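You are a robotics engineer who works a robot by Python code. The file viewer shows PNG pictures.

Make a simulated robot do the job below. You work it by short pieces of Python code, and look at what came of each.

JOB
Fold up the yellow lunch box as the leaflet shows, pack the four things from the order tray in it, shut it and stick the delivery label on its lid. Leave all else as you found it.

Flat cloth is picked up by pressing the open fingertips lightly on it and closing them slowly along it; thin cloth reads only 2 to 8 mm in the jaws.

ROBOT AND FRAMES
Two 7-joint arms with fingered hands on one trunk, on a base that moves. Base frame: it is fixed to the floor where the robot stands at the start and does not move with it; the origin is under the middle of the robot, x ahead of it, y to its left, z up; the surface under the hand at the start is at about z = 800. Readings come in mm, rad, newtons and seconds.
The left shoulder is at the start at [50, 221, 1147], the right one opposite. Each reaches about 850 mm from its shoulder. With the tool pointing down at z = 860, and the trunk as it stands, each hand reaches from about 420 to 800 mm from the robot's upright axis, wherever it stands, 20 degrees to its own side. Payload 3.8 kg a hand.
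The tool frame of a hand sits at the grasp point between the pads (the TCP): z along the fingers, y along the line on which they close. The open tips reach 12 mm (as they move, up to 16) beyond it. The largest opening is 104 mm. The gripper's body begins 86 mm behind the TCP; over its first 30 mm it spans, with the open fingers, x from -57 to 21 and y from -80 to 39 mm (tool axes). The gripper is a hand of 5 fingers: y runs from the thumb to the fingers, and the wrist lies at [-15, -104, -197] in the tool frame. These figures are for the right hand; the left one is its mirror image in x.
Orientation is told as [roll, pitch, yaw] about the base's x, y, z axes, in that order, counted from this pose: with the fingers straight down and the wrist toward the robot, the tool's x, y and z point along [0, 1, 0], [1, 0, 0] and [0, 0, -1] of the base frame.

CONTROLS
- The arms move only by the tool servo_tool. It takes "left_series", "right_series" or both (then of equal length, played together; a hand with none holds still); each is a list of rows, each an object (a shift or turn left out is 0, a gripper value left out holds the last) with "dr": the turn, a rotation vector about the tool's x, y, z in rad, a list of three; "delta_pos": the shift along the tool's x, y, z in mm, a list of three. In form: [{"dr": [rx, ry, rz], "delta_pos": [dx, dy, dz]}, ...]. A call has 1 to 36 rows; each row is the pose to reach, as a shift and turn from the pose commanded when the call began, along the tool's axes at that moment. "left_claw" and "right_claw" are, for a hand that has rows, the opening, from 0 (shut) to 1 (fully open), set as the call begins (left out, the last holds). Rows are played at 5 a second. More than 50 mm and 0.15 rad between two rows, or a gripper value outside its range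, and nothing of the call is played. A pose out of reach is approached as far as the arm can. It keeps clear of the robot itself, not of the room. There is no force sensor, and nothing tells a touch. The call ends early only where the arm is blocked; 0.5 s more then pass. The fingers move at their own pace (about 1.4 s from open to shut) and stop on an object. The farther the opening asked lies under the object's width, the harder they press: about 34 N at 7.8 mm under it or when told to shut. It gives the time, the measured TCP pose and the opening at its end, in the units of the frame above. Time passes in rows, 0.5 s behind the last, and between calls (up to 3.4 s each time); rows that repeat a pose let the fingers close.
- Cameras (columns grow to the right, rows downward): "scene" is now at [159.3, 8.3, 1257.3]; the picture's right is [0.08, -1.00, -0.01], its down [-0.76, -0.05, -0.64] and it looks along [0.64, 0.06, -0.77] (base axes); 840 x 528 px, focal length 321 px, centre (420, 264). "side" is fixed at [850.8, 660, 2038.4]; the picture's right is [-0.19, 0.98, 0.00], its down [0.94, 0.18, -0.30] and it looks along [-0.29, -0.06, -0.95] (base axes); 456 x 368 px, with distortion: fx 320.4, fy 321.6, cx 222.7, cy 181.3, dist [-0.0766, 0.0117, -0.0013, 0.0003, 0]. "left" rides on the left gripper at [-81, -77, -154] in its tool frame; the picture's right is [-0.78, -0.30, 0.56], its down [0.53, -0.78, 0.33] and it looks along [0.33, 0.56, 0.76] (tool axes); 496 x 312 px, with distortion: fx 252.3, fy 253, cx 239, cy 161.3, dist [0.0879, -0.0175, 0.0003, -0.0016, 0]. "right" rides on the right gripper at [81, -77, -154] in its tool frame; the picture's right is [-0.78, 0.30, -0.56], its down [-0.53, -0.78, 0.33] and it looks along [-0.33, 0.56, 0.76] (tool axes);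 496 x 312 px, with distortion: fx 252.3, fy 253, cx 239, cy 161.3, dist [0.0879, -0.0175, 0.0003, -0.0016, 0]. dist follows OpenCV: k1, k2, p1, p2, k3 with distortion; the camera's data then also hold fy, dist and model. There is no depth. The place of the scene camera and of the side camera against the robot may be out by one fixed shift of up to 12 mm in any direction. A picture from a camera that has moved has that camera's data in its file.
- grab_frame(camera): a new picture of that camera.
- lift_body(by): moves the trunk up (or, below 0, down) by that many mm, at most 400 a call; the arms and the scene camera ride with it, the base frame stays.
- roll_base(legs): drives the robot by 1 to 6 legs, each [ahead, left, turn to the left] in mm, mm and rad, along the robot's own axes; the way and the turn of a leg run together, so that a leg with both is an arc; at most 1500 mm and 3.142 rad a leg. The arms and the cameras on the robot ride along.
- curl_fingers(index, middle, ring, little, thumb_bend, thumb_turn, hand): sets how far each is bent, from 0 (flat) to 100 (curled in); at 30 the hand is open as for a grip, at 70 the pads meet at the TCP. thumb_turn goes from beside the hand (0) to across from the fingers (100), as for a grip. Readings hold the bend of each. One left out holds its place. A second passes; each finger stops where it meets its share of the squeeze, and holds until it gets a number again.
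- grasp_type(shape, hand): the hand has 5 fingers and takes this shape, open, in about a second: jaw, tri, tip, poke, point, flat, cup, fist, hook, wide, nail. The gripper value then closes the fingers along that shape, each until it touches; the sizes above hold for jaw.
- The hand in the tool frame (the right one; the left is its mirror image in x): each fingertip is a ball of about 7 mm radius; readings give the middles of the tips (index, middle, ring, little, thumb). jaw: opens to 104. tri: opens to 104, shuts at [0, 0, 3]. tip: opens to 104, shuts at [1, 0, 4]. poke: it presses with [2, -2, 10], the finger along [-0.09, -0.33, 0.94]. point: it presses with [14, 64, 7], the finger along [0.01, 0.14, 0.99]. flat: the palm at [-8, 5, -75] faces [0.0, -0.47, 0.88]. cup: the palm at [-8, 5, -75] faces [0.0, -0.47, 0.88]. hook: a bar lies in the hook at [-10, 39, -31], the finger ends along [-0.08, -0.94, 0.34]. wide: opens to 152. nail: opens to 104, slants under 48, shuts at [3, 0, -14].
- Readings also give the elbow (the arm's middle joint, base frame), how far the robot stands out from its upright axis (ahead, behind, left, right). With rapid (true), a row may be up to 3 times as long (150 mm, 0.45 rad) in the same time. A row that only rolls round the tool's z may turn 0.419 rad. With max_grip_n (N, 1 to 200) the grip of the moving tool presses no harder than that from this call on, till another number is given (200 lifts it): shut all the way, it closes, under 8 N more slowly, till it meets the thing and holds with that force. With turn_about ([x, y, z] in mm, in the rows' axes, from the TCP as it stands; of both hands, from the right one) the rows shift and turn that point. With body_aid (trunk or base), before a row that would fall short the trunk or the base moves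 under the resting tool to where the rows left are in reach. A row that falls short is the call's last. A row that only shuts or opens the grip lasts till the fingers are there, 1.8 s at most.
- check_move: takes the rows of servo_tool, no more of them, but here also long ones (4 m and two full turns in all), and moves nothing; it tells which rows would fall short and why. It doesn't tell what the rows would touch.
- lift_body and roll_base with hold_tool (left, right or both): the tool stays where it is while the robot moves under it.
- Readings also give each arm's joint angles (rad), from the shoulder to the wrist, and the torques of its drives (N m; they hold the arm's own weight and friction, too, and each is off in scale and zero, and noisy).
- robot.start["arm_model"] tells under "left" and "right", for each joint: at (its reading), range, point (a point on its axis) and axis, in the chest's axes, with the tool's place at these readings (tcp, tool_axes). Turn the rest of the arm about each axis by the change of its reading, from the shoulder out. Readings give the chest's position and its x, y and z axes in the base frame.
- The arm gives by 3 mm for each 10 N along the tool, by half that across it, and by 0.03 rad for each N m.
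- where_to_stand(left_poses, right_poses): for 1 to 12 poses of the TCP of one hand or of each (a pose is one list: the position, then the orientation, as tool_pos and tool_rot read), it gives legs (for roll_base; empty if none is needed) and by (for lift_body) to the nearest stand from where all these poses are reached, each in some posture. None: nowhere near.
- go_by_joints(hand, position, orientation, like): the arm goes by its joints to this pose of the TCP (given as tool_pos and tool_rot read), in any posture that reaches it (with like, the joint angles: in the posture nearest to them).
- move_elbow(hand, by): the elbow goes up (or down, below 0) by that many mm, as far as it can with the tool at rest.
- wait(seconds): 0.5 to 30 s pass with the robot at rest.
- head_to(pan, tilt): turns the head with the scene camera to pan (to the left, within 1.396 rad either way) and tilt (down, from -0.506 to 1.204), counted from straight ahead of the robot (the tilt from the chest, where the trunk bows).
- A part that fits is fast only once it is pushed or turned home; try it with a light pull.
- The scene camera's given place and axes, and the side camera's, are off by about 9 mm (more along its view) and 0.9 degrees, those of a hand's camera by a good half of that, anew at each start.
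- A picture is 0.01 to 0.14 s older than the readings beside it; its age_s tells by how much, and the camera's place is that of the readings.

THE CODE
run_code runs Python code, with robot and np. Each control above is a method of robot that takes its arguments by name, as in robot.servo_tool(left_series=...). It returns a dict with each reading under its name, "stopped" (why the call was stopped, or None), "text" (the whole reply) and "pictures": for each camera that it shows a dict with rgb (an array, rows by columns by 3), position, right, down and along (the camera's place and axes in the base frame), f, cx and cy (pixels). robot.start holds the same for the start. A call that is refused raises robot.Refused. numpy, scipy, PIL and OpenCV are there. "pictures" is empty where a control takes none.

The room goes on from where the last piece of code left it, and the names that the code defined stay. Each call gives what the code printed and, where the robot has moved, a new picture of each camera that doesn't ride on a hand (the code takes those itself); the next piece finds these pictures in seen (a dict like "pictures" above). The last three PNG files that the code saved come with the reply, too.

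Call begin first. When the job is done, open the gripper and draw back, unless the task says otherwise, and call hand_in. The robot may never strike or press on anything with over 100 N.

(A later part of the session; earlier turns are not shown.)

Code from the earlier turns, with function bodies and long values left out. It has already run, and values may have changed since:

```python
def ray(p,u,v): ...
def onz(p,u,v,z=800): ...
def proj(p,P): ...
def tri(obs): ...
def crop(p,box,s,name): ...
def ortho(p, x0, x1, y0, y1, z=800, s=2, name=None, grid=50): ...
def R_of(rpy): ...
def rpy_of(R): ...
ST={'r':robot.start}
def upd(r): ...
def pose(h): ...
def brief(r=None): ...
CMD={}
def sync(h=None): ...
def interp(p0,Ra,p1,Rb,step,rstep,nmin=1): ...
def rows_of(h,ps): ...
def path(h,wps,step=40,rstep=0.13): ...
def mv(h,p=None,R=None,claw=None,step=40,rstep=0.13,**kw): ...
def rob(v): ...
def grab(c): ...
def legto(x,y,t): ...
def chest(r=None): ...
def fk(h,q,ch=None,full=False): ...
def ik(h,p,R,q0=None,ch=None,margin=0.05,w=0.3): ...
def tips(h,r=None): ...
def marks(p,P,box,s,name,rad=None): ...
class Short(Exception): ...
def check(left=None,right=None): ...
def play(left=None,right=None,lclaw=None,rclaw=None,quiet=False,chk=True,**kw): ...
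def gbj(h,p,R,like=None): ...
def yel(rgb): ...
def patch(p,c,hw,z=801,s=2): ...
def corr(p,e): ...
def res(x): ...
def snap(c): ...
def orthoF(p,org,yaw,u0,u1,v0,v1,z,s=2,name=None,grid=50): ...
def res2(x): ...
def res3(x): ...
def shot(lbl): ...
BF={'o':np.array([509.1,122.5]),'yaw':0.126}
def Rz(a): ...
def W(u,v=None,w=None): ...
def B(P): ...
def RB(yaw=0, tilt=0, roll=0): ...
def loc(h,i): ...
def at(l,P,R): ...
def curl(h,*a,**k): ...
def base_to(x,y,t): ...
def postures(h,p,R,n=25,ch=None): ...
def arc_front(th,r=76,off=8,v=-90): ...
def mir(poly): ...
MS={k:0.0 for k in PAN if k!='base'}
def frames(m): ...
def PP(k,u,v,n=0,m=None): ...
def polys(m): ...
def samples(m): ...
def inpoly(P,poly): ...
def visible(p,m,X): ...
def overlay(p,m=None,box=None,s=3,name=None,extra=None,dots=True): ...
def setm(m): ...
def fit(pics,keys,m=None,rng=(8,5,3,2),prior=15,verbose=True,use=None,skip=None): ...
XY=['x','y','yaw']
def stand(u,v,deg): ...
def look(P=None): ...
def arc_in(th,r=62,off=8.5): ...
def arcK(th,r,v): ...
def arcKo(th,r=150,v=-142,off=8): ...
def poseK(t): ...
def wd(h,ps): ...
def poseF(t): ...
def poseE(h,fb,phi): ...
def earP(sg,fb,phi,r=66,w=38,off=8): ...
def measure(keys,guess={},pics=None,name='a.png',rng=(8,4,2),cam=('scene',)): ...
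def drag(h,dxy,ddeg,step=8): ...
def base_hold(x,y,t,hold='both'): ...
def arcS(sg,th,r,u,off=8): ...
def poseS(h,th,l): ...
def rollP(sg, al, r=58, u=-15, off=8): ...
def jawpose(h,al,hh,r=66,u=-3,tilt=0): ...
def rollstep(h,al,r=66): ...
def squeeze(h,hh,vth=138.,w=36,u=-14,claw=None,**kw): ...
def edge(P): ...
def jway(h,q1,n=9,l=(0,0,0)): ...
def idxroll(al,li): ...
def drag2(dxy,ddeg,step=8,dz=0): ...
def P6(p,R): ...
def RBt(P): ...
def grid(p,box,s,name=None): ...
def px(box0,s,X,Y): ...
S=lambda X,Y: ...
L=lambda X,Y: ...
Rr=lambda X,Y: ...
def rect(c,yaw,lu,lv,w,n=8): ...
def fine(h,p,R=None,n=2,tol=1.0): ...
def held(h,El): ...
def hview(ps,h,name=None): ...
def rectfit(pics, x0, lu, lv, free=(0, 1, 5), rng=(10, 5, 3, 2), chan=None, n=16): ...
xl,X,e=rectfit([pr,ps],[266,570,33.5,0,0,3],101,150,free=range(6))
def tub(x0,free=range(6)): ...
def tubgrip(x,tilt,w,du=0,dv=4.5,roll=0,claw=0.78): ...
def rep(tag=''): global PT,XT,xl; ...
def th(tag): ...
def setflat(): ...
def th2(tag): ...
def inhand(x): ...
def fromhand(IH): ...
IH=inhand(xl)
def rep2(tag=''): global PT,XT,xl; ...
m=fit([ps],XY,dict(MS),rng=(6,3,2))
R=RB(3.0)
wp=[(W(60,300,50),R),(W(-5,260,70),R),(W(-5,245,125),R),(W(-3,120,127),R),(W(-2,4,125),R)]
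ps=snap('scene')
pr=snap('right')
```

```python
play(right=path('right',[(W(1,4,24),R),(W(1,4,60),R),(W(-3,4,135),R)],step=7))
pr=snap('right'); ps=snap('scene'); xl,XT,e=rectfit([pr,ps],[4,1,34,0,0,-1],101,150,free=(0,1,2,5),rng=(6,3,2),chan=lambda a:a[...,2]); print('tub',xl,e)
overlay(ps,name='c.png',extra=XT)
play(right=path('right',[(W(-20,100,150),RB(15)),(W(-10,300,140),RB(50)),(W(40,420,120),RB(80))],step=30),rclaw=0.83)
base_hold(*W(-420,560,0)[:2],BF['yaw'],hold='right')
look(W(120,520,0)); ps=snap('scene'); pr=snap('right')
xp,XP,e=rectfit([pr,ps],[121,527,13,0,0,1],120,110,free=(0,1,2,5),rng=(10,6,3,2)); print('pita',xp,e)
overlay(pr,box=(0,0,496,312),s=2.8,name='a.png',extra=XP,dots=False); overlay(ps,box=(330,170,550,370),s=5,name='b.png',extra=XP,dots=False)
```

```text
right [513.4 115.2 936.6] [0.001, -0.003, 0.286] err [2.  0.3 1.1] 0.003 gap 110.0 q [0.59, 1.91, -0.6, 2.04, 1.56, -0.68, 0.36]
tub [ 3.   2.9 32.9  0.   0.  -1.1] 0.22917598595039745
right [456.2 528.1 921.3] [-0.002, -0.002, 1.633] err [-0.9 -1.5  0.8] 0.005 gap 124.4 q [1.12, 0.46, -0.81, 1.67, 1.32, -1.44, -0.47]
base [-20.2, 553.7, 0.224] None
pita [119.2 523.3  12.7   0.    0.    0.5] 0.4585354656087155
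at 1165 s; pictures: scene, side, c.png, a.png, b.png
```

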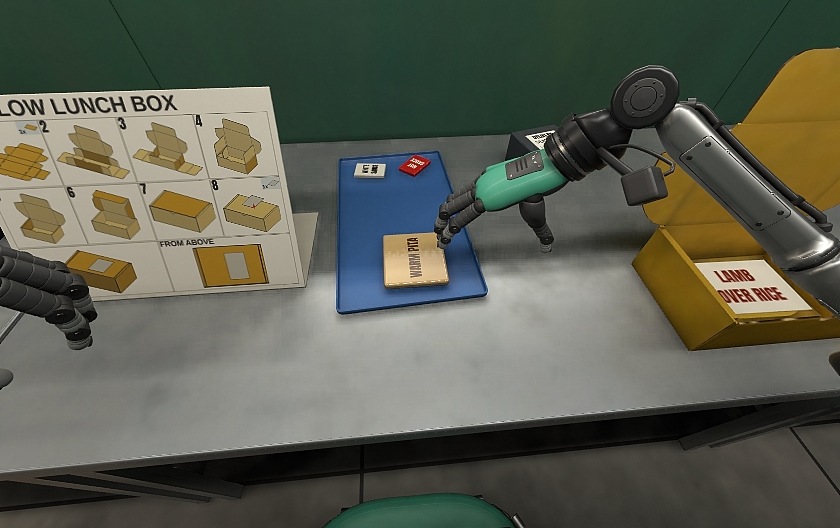

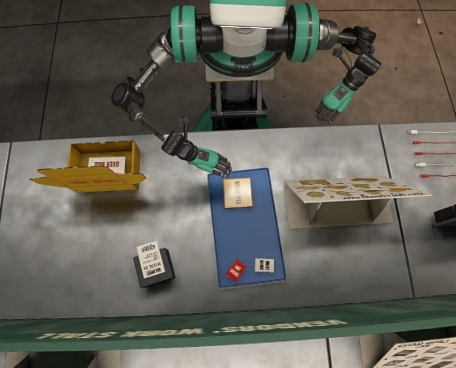

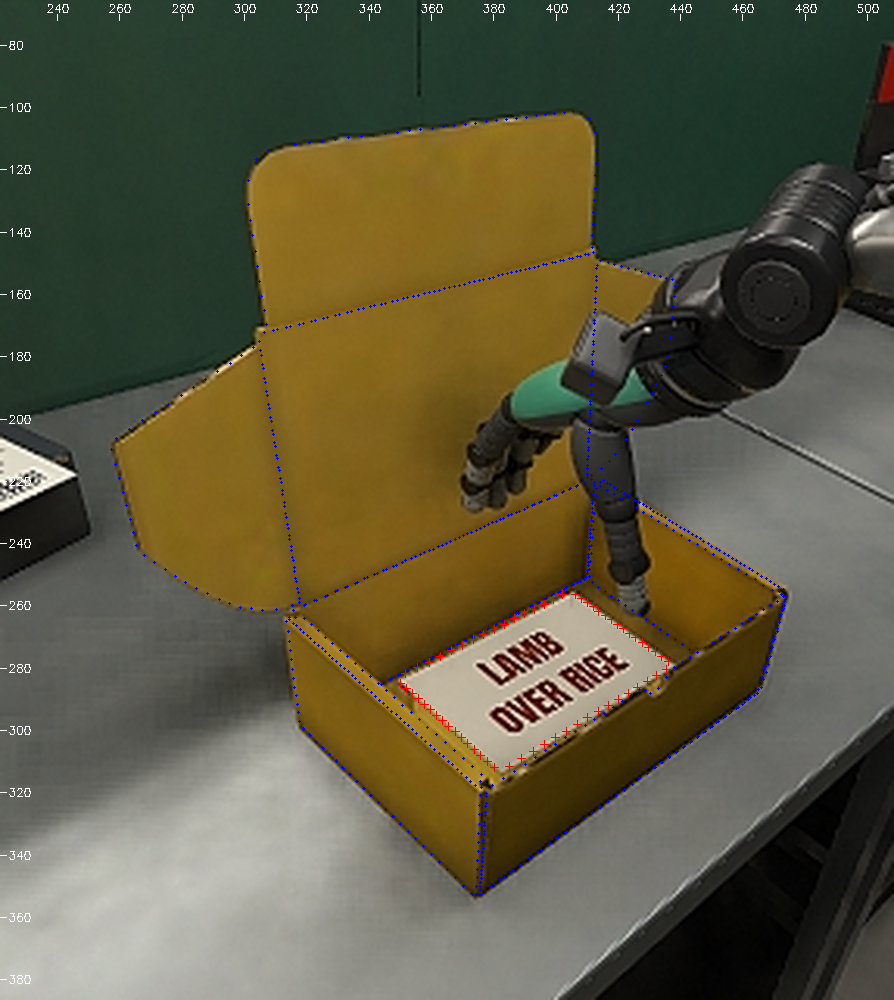

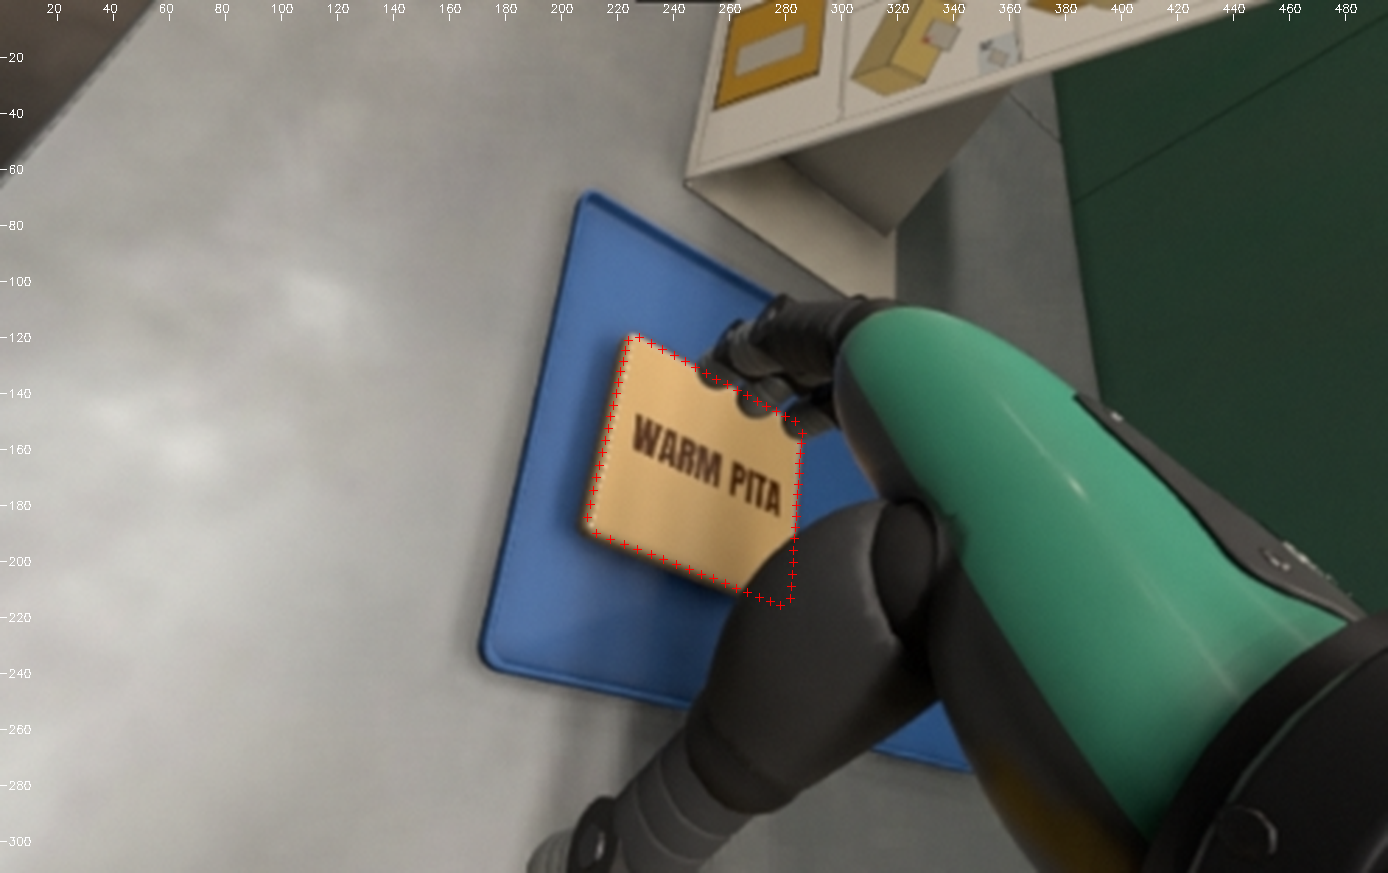

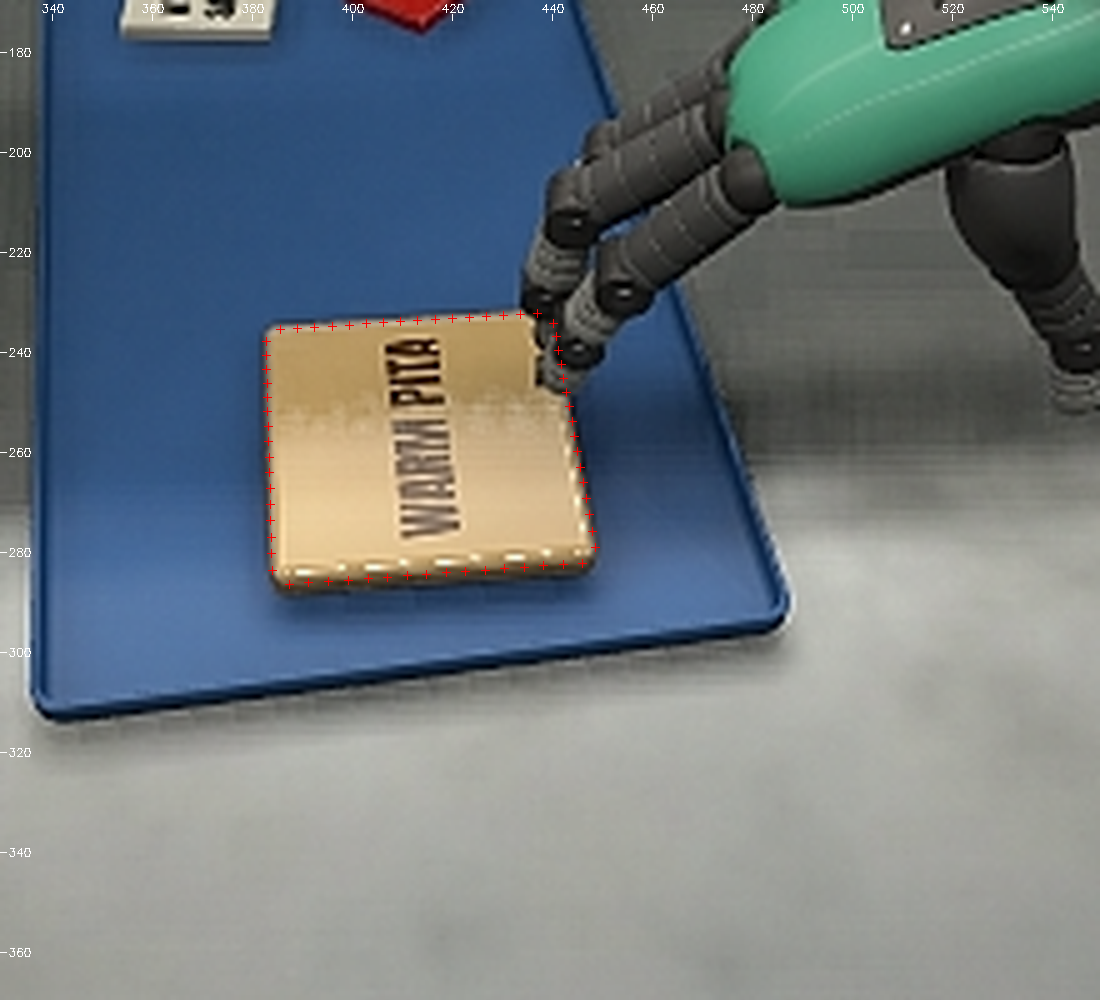

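```python
Pp=W(xp[0]-5,xp[1],0); R=RB(90.5)
play(right=path('right',[(Pp+[0,0,90],R),(Pp+[0,0,35],R)],step=20),rclaw=0.82); fine('right',Pp+[0,0,35])
mv('right',CMD['right'][0]-[0,0,19],step=6,quiet=True); mv('right',CMD['right'][0]-[0,0,6.5],step=2); print(B(tips('right'))[:,2])
play(right=[CMD['right']]*12,rclaw=0.6,max_grip_n=12); print(B(tips('right')))
OB=dict(lu=120,lv=110)
def rep2(tag='',both=False):
    global xl,PT,XT
    x0=fromhand(IH); PT=[snap('right')]+([snap('scene')] if both else []); xl,XT,e=rectfit(PT,x0,OB['lu'],OB['lv'],free=range(6),rng=(6,3,2),chan=OB.get('chan')); print(tag,'slip',xl-x0,[f[1:] for f in ST['r']['right_fingertips']],ST['r']['right_finger_gap'])
IH=inhand(xp); rep2('closed',True); IH=inhand(xl)
mv('right',CMD['right'][0]+[0,0,13],step=3); rep2('up',True)
for i in range(3):
    upd(robot.wait(seconds=4)); rep2('wait',True)
overlay(PT[0],box=(0,0,496,312),s=2.8,name='a.png',extra=XT,dots=False); overlay(PT[1],box=(330,170,550,370),s=5,name='b.png',extra=XT,dots=False)
```

```text
right [507.  645.5 834.7] [-0.002, 0.003, 1.812] err [ 1.6 -1.7 -0.8] 0.004 gap 125.0 q [1.05, 0.42, -0.84, 1.41, 1.38, -1.4, -0.9]
fine [ 0.7 -1.7  1.5]
right [505.  645.5 810.8] [-0.002, 0.001, 1.812] err [-0.1 -1.  -0. ] 0.002 gap 125.0 q [1.02, 0.42, -0.85, 1.39, 1.37, -1.36, -0.93]
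[13.6 12.1 16.9 35.2 14.8]
right [504.2 645.7 814.3] [-0.005, -0.001, 1.809] err [-0.9 -0.8  3.5] 0.006 gap 100.3 q [1.02, 0.42, -0.85, 1.4, 1.37, -1.36, -0.92]
[[106.7 584.   12.5]
 [123.3 583.2  12.1]
 [139.  583.4  14.9]
 [154.8 577.1  32.4]
 [112.8 460.6  12.9]]
closed slip [-0.8 -2.2  3.9  1.  -1.1 -0.6] [[61.9, 1.3], [61.0, 1.8], [61.2, -0.9], [54.8, -18.3], [-61.5, 0.8]] 100.3
right [505.1 645.1 825.7] [-0.004, 0.003, 1.811] err [ 0.  -1.4  1.9] 0.005 gap 100.2 q [1.03, 0.42, -0.84, 1.41, 1.37, -1.38, -0.91]
up slip [-2.1 -0.6  1.3 -0.8  0.6  0. ] [[61.9, 1.3], [61.0, 1.8], [61.2, -0.9], [54.8, -18.3], [-61.4, 0.9]] 100.2
wait slip [-2.  -1.4  0.6 -1.2 -1.5 -0.4] [[61.2, 1.7], [61.0, 1.8], [59.1, 0.5], [54.8, -18.3], [-62.4, 1.5]] 99.8
wait slip [-1.6 -2.7  3.8 -2.8 -6.3  1.1] [[59.8, 2.6], [60.4, 1.8], [59.1, 0.5], [54.8, -18.3], [-63.0, -0.6]] 99.8
wait slip [-1.6 -1.4 -0.7 -1.8 -3.9  0.5] [[59.8, 2.6], [60.4, 1.8], [59.1, 0.5], [54.8, -18.3], [-61.4, 0.2]] 100.3
at 1188 s; pictures: scene, side, a.png, b.png
```

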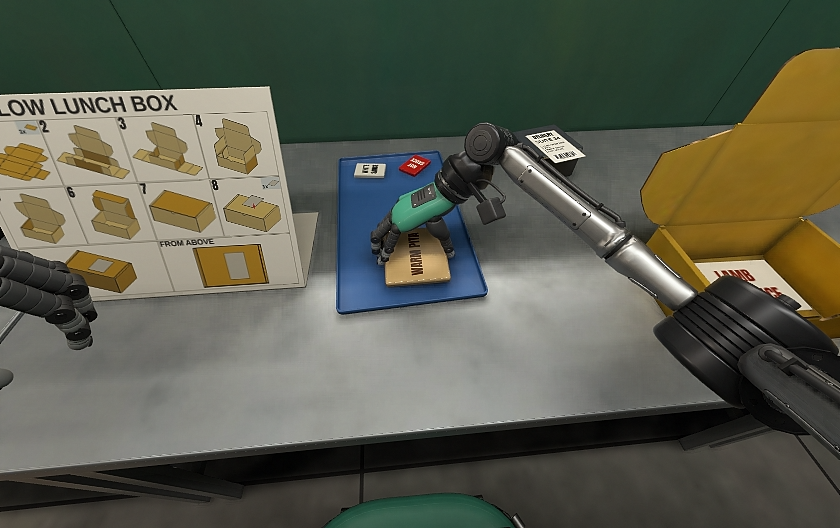

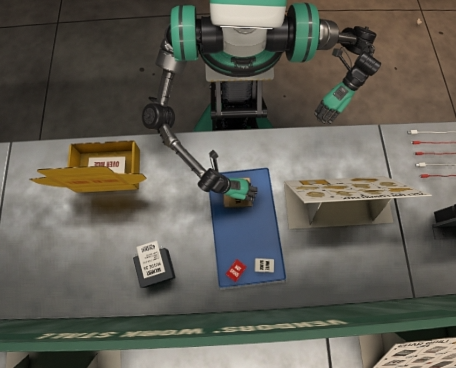

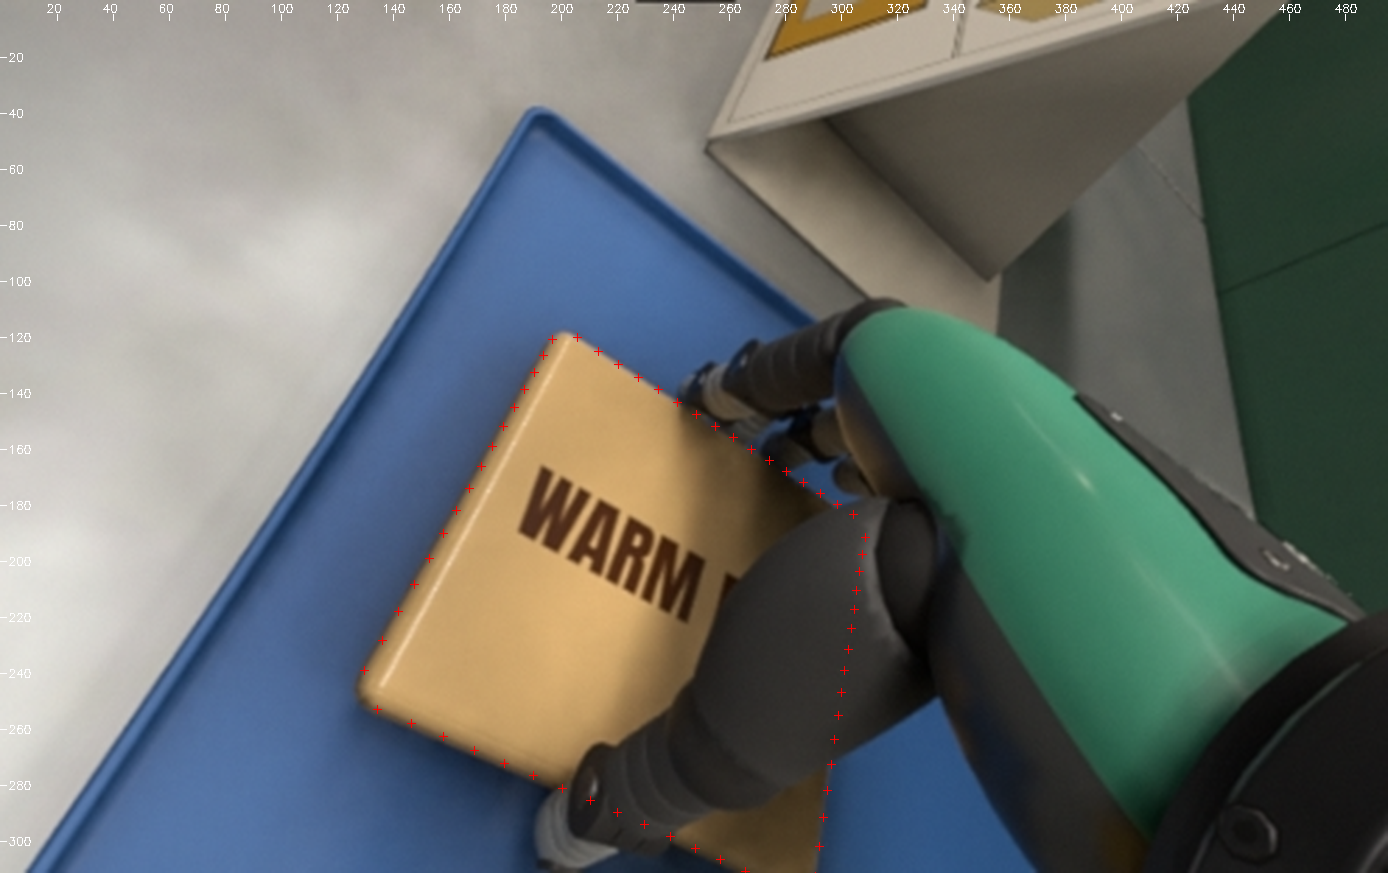

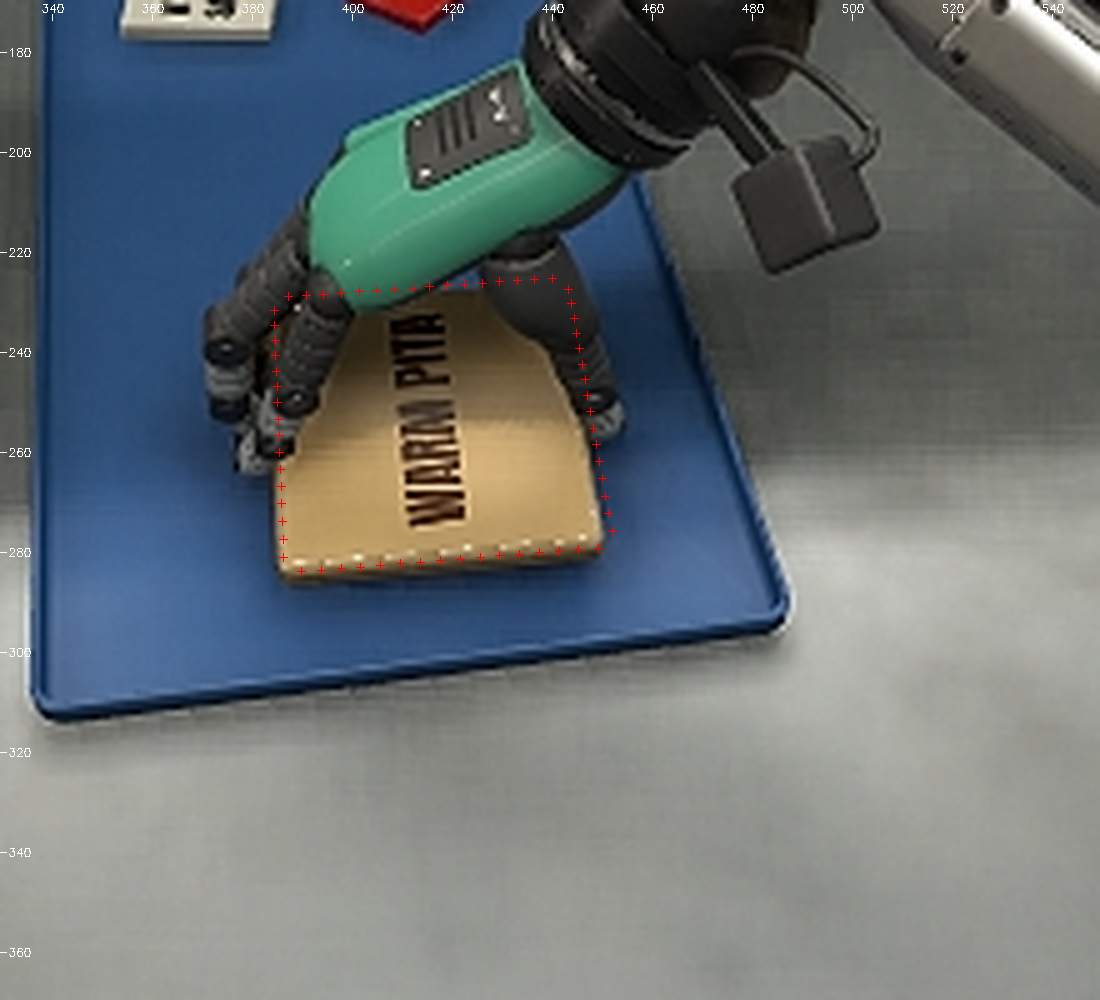

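```python
mv('right',CMD['right'][0]-[0,0,11],step=3,quiet=True)
play(right=[CMD['right']]*8,rclaw=0.86); print(ST['r']['right_fingertips'])
mv('right',CMD['right'][0]+[0,0,25],step=8,quiet=True)
pr=snap('right'); ps=snap('scene'); xp,XP,e=rectfit([pr,ps],xp,120,110,free=(0,1,5),rng=(8,4,2)); print('pita',xp,e)
li=loc('right',0); lm=loc('right',1); R=RB(90+xp[5],-3)
P=at((li+lm)/2,W(xp[0]+1.5,xp[1]+55+9,12),R)
mv('right',P[0]+[0,0,18],R,step=6,quiet=True); fine('right',P[0]+[0,0,18]); mv('right',CMD['right'][0]-[0,0,18],step=3); print(B(tips('right')))
curl('right',thumb_bend=48); print(B(tips('right')))
IH=inhand(xp); rep2('closed',True); IH=inhand(xl)
overlay(PT[0],box=(0,0,496,312),s=2.8,name='a.png',extra=XT,dots=False); overlay(PT[1],box=(330,170,550,370),s=5,name='b.png',extra=XT,dots=False)
```

```text
right [504.9 643.7 813.1] [-0.004, -0.001, 1.813] err [-0.2 -2.8  0.3] 0.004 gap 131.3 q [1.02, 0.42, -0.84, 1.4, 1.37, -1.37, -0.92]
[[5.8, 71.9, -5.6], [-11.6, 72.9, -4.2], [-27.2, 72.8, -7.2], [-43.6, 68.9, -28.5], [-0.1, -74.0, -5.7]]
pita [118.7 521.2  12.7   0.    0.   -0.1] 0.3075198541359847
fine [ 0.2  1.4 -0.1]
right [510.9 639.4 812.5] [0.005, 0.044, 1.802] err [ 0.4 -0.5  1.5] 0.010 gap 131.3 q [1.04, 0.41, -0.86, 1.37, 1.34, -1.39, -0.91]
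[[112.  586.5  14.5]
 [129.4 587.4  12.9]
 [145.  587.4  15.9]
 [161.5 584.4  37.2]
 [117.7 440.7  20.9]]
right [22.0, 22.0, 21.0, 14.0, 11.0, 100.0] [[5.8, 71.9, -5.6], [-11.6, 72.9, -4.2], [-27.2, 72.8, -7.2], [-43.6, 68.9, -28.5], [-15.2, -56.5, -0.3]]
[[112.1 586.3  14.5]
 [129.5 587.2  12.9]
 [145.1 587.2  15.9]
 [161.6 584.2  37.2]
 [132.8 457.7  14.7]]
closed slip [-0.   1.   3.3  2.   0.3  1. ] [[71.9, -5.6], [72.9, -4.2], [72.8, -7.2], [68.9, -28.5], [-56.5, -0.3]] 114.9
at 1198 s; pictures: scene, side, a.png, b.png
```

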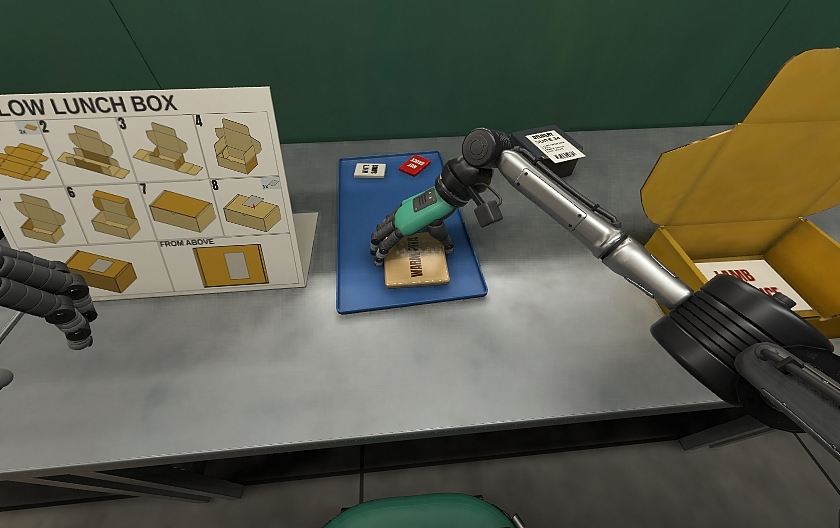

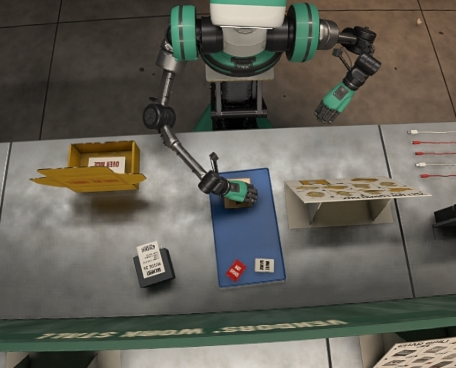

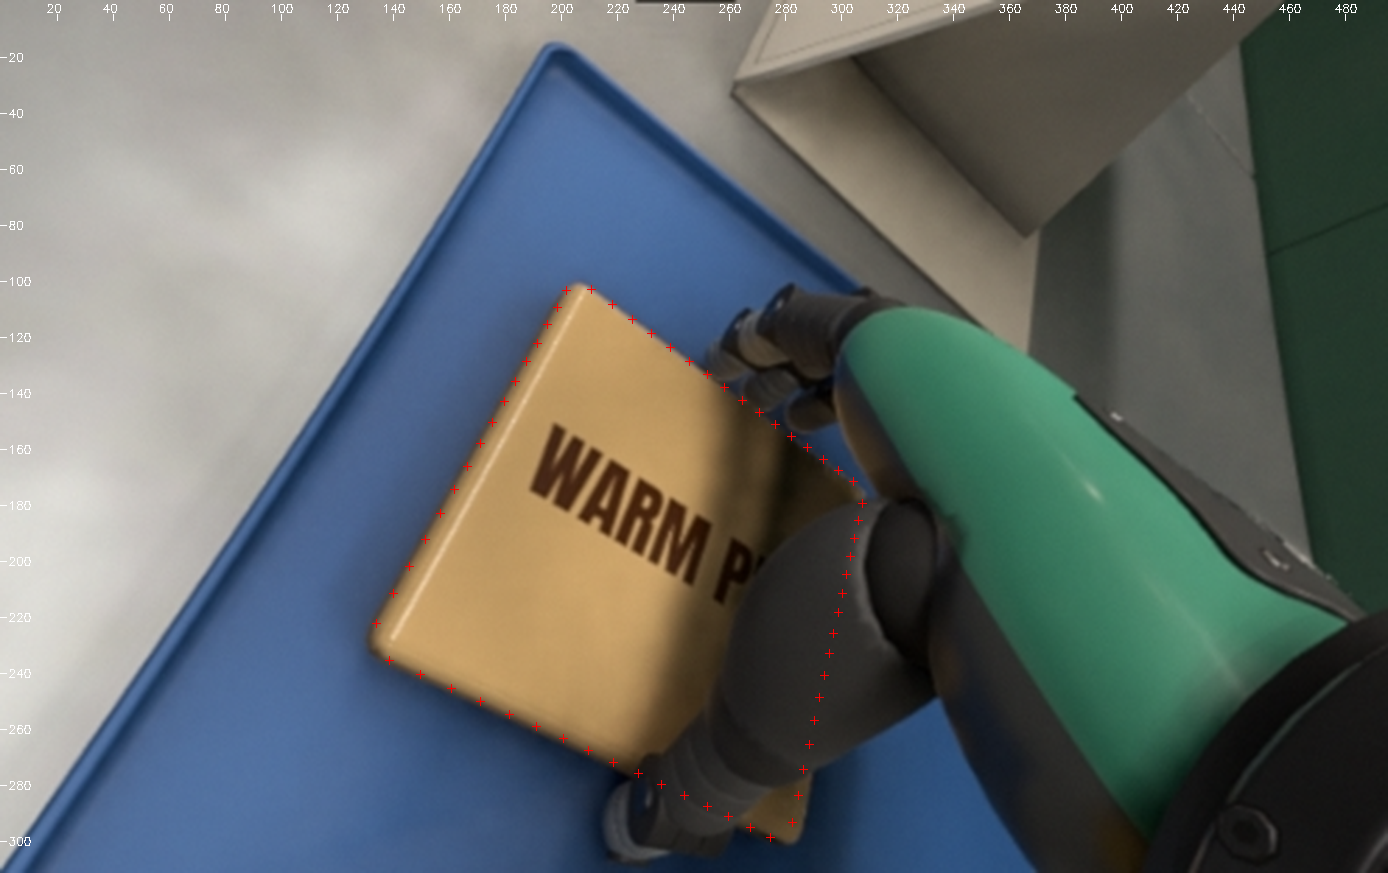

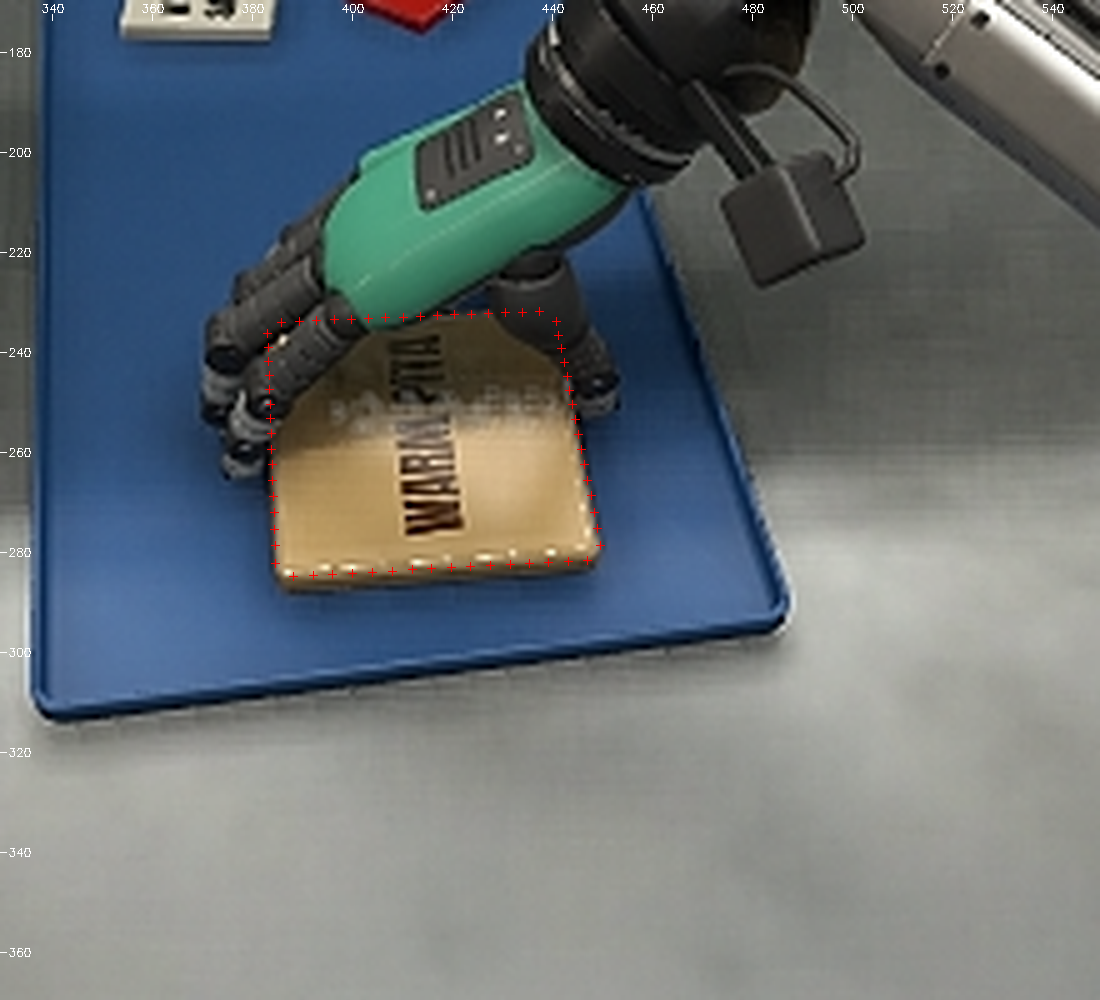

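```python
curl('right',thumb_bend=15,thumb_turn=96)
curl('right',thumb_bend=24,thumb_turn=97); print(B(tips('right')))
mv('right',CMD['right'][0]-[0,0,2],step=2); print(B(tips('right')))
curl('right',thumb_bend=48,thumb_turn=98); print(B(tips('right')))
IH=inhand(xp); rep2('closed',True); IH=inhand(xl)
overlay(PT[0],box=(0,0,496,312),s=2.8,name='a.png',extra=XT,dots=False); overlay(PT[1],box=(330,170,550,370),s=5,name='b.png',extra=XT,dots=False)
```

```text
right [22.0, 22.0, 21.0, 14.0, 19.0, 93.0] [[5.8, 71.9, -5.6], [-11.6, 72.9, -4.2], [-27.2, 72.8, -7.2], [-43.6, 68.9, -28.5], [7.3, -72.0, -3.0]]
right [22.0, 22.0, 21.0, 14.0, 19.0, 95.0] [[5.8, 71.9, -5.6], [-11.6, 72.9, -4.2], [-27.2, 72.8, -7.2], [-43.6, 68.9, -28.5], [5.1, -65.2, 0.1]]
[[112.1 586.3  14.5]
 [129.5 587.2  12.9]
 [145.1 587.2  15.9]
 [161.6 584.2  37.2]
 [112.5 449.1  14.8]]
right [510.3 639.3 810.1] [0.0, 0.043, 1.804] err [-0.2 -0.6  1.1] 0.010 gap 122.8 q [1.04, 0.41, -0.86, 1.37, 1.34, -1.39, -0.92]
[[111.3 586.5  12.1]
 [128.7 587.5  10.7]
 [144.3 587.5  13.7]
 [160.7 584.5  35.1]
 [112.  449.3  12.3]]
right [22.0, 22.0, 21.0, 14.0, 33.0, 100.0] [[5.8, 71.9, -5.6], [-11.6, 72.9, -4.2], [-27.2, 72.8, -7.2], [-43.6, 68.9, -28.5], [0.7, -57.1, 1.8]]
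[[111.3 586.4  12. ]
 [128.7 587.4  10.6]
 [144.3 587.4  13.6]
 [160.8 584.5  35. ]
 [116.4 457.2  10.8]]
closed slip [1.9 1.  1.  3.4 0.2 1.2] [[71.9, -5.6], [72.9, -4.2], [72.8, -7.2], [68.9, -28.5], [-57.1, 1.8]] 115.0
at 1205 s; pictures: scene, side, a.png, b.png
```

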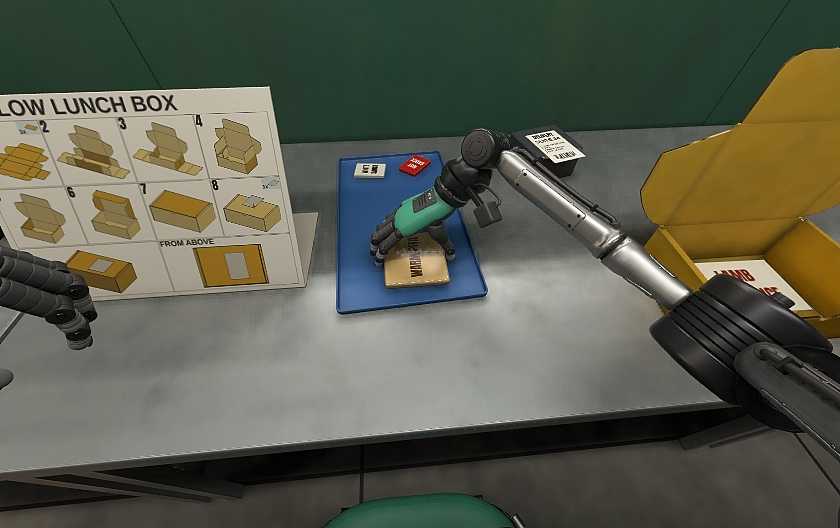

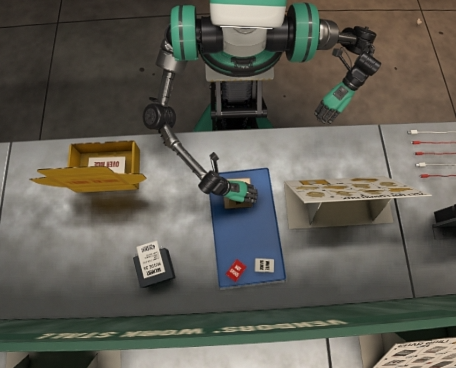

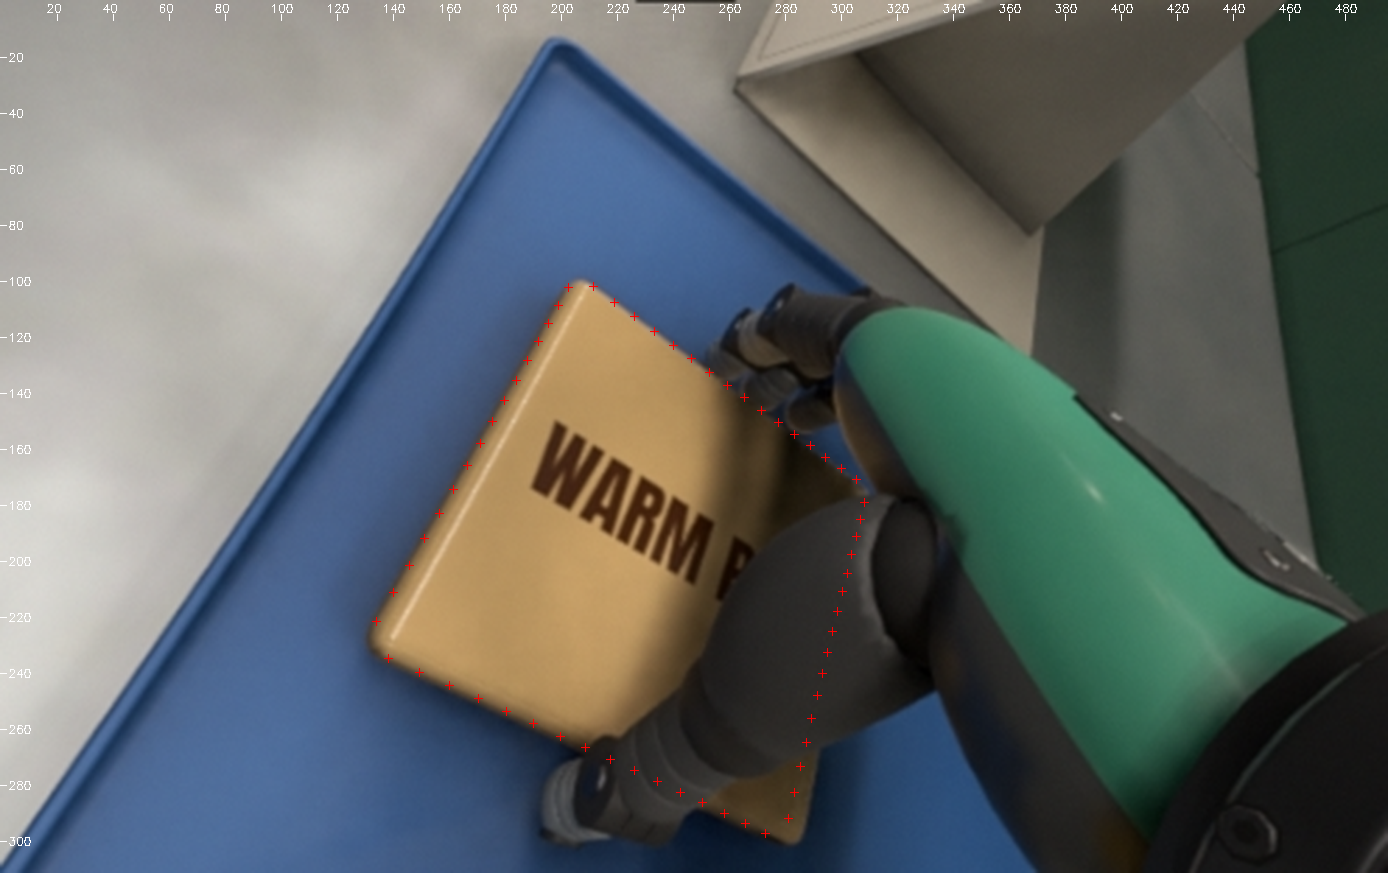

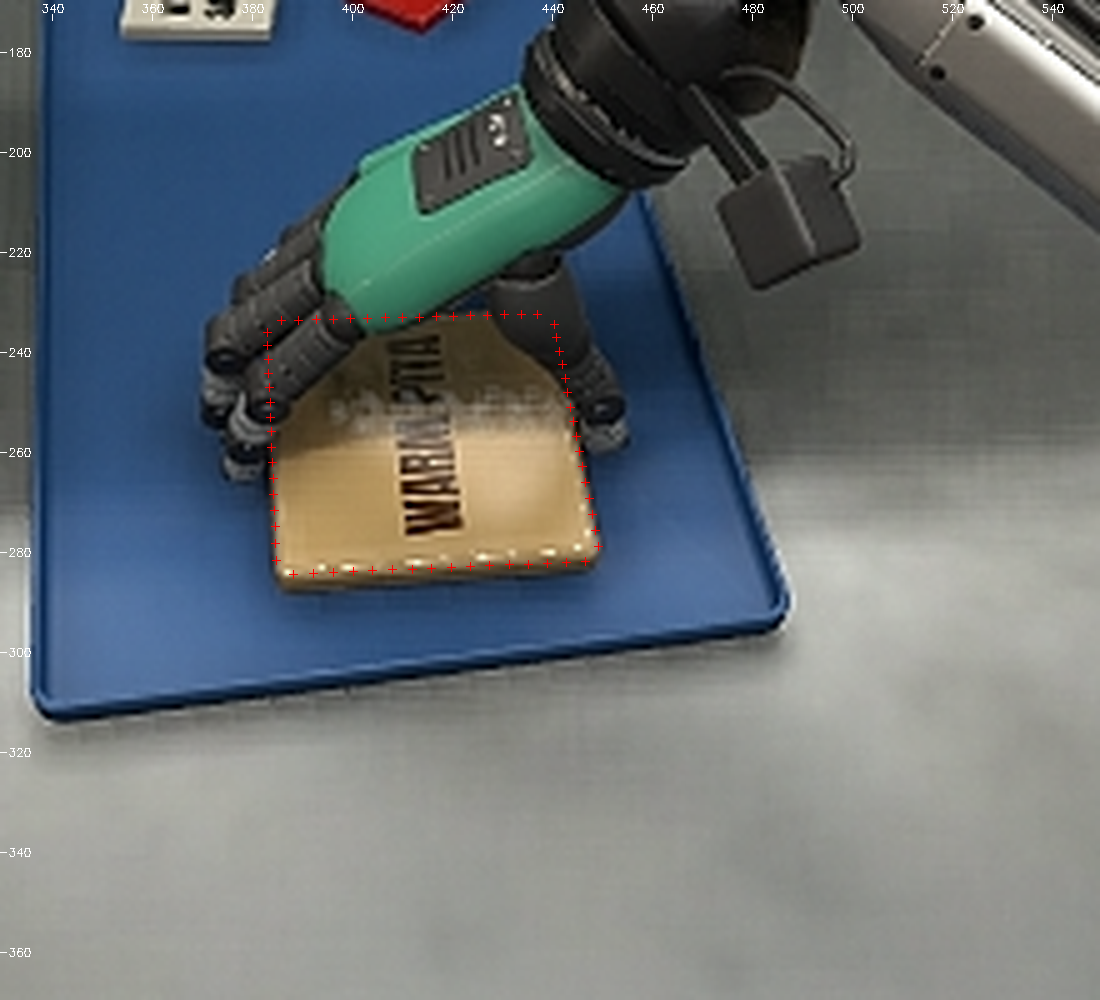

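```python
mv('right',CMD['right'][0]+[0,0,2],step=2); print(B(tips('right')))
curl('right',thumb_bend=50,thumb_turn=98); print(B(tips('right')),ST['r']['right_finger_gap'])
if ST['r']['right_finger_gap']>111:
    curl('right',index=26,middle=26,thumb_bend=50,thumb_turn=98); print(B(tips('right')),ST['r']['right_finger_gap'])
IH=inhand(xp); rep2('closed',True); IH=inhand(xl)
overlay(PT[0],box=(0,0,496,312),s=2.8,name='a.png',extra=XT,dots=False); overlay(PT[1],box=(330,170,550,370),s=5,name='b.png',extra=XT,dots=False)
```

```text
right [512.  640.5 811.5] [0.002, 0.05, 1.803] err [1.5 0.6 0.5] 0.003 gap 115.5 q [1.04, 0.41, -0.86, 1.37, 1.34, -1.4, -0.91]
[[113.3 587.3  13. ]
 [130.7 588.2  11.5]
 [146.3 588.3  14.5]
 [162.7 585.4  35.9]
 [118.7 456.7  12.2]]
right [22.0, 22.0, 21.0, 14.0, 11.0, 100.0] [[5.8, 71.9, -5.6], [-11.6, 72.9, -4.2], [-27.2, 72.8, -7.2], [-43.6, 68.9, -28.5], [0.3, -56.5, 2.0]]
[[113.3 587.3  13.2]
 [130.7 588.2  11.7]
 [146.3 588.3  14.7]
 [162.7 585.4  36.1]
 [118.6 458.7  12. ]] 113.5
right [27.0, 23.0, 21.0, 14.0, 12.0, 98.0] [[6.0, 63.6, 0.8], [-10.4, 71.2, 1.1], [-27.2, 72.8, -7.2], [-43.6, 68.9, -28.5], [-1.5, -62.8, -0.3]]
[[111.8 578.3  10.7]
 [128.2 585.8  10.2]
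 [145.  587.7  18.5]
 [161.3 584.6  40. ]
 [118.8 452.   16.8]] 111.4
closed slip [ 1.6 -5.1  3.5 -1.8 -0.6  1.2] [[63.6, 0.8], [71.2, 1.1], [72.8, -7.2], [68.9, -28.5], [-62.8, -0.3]] 111.4
at 1210 s; pictures: scene, side, a.png, b.png
```

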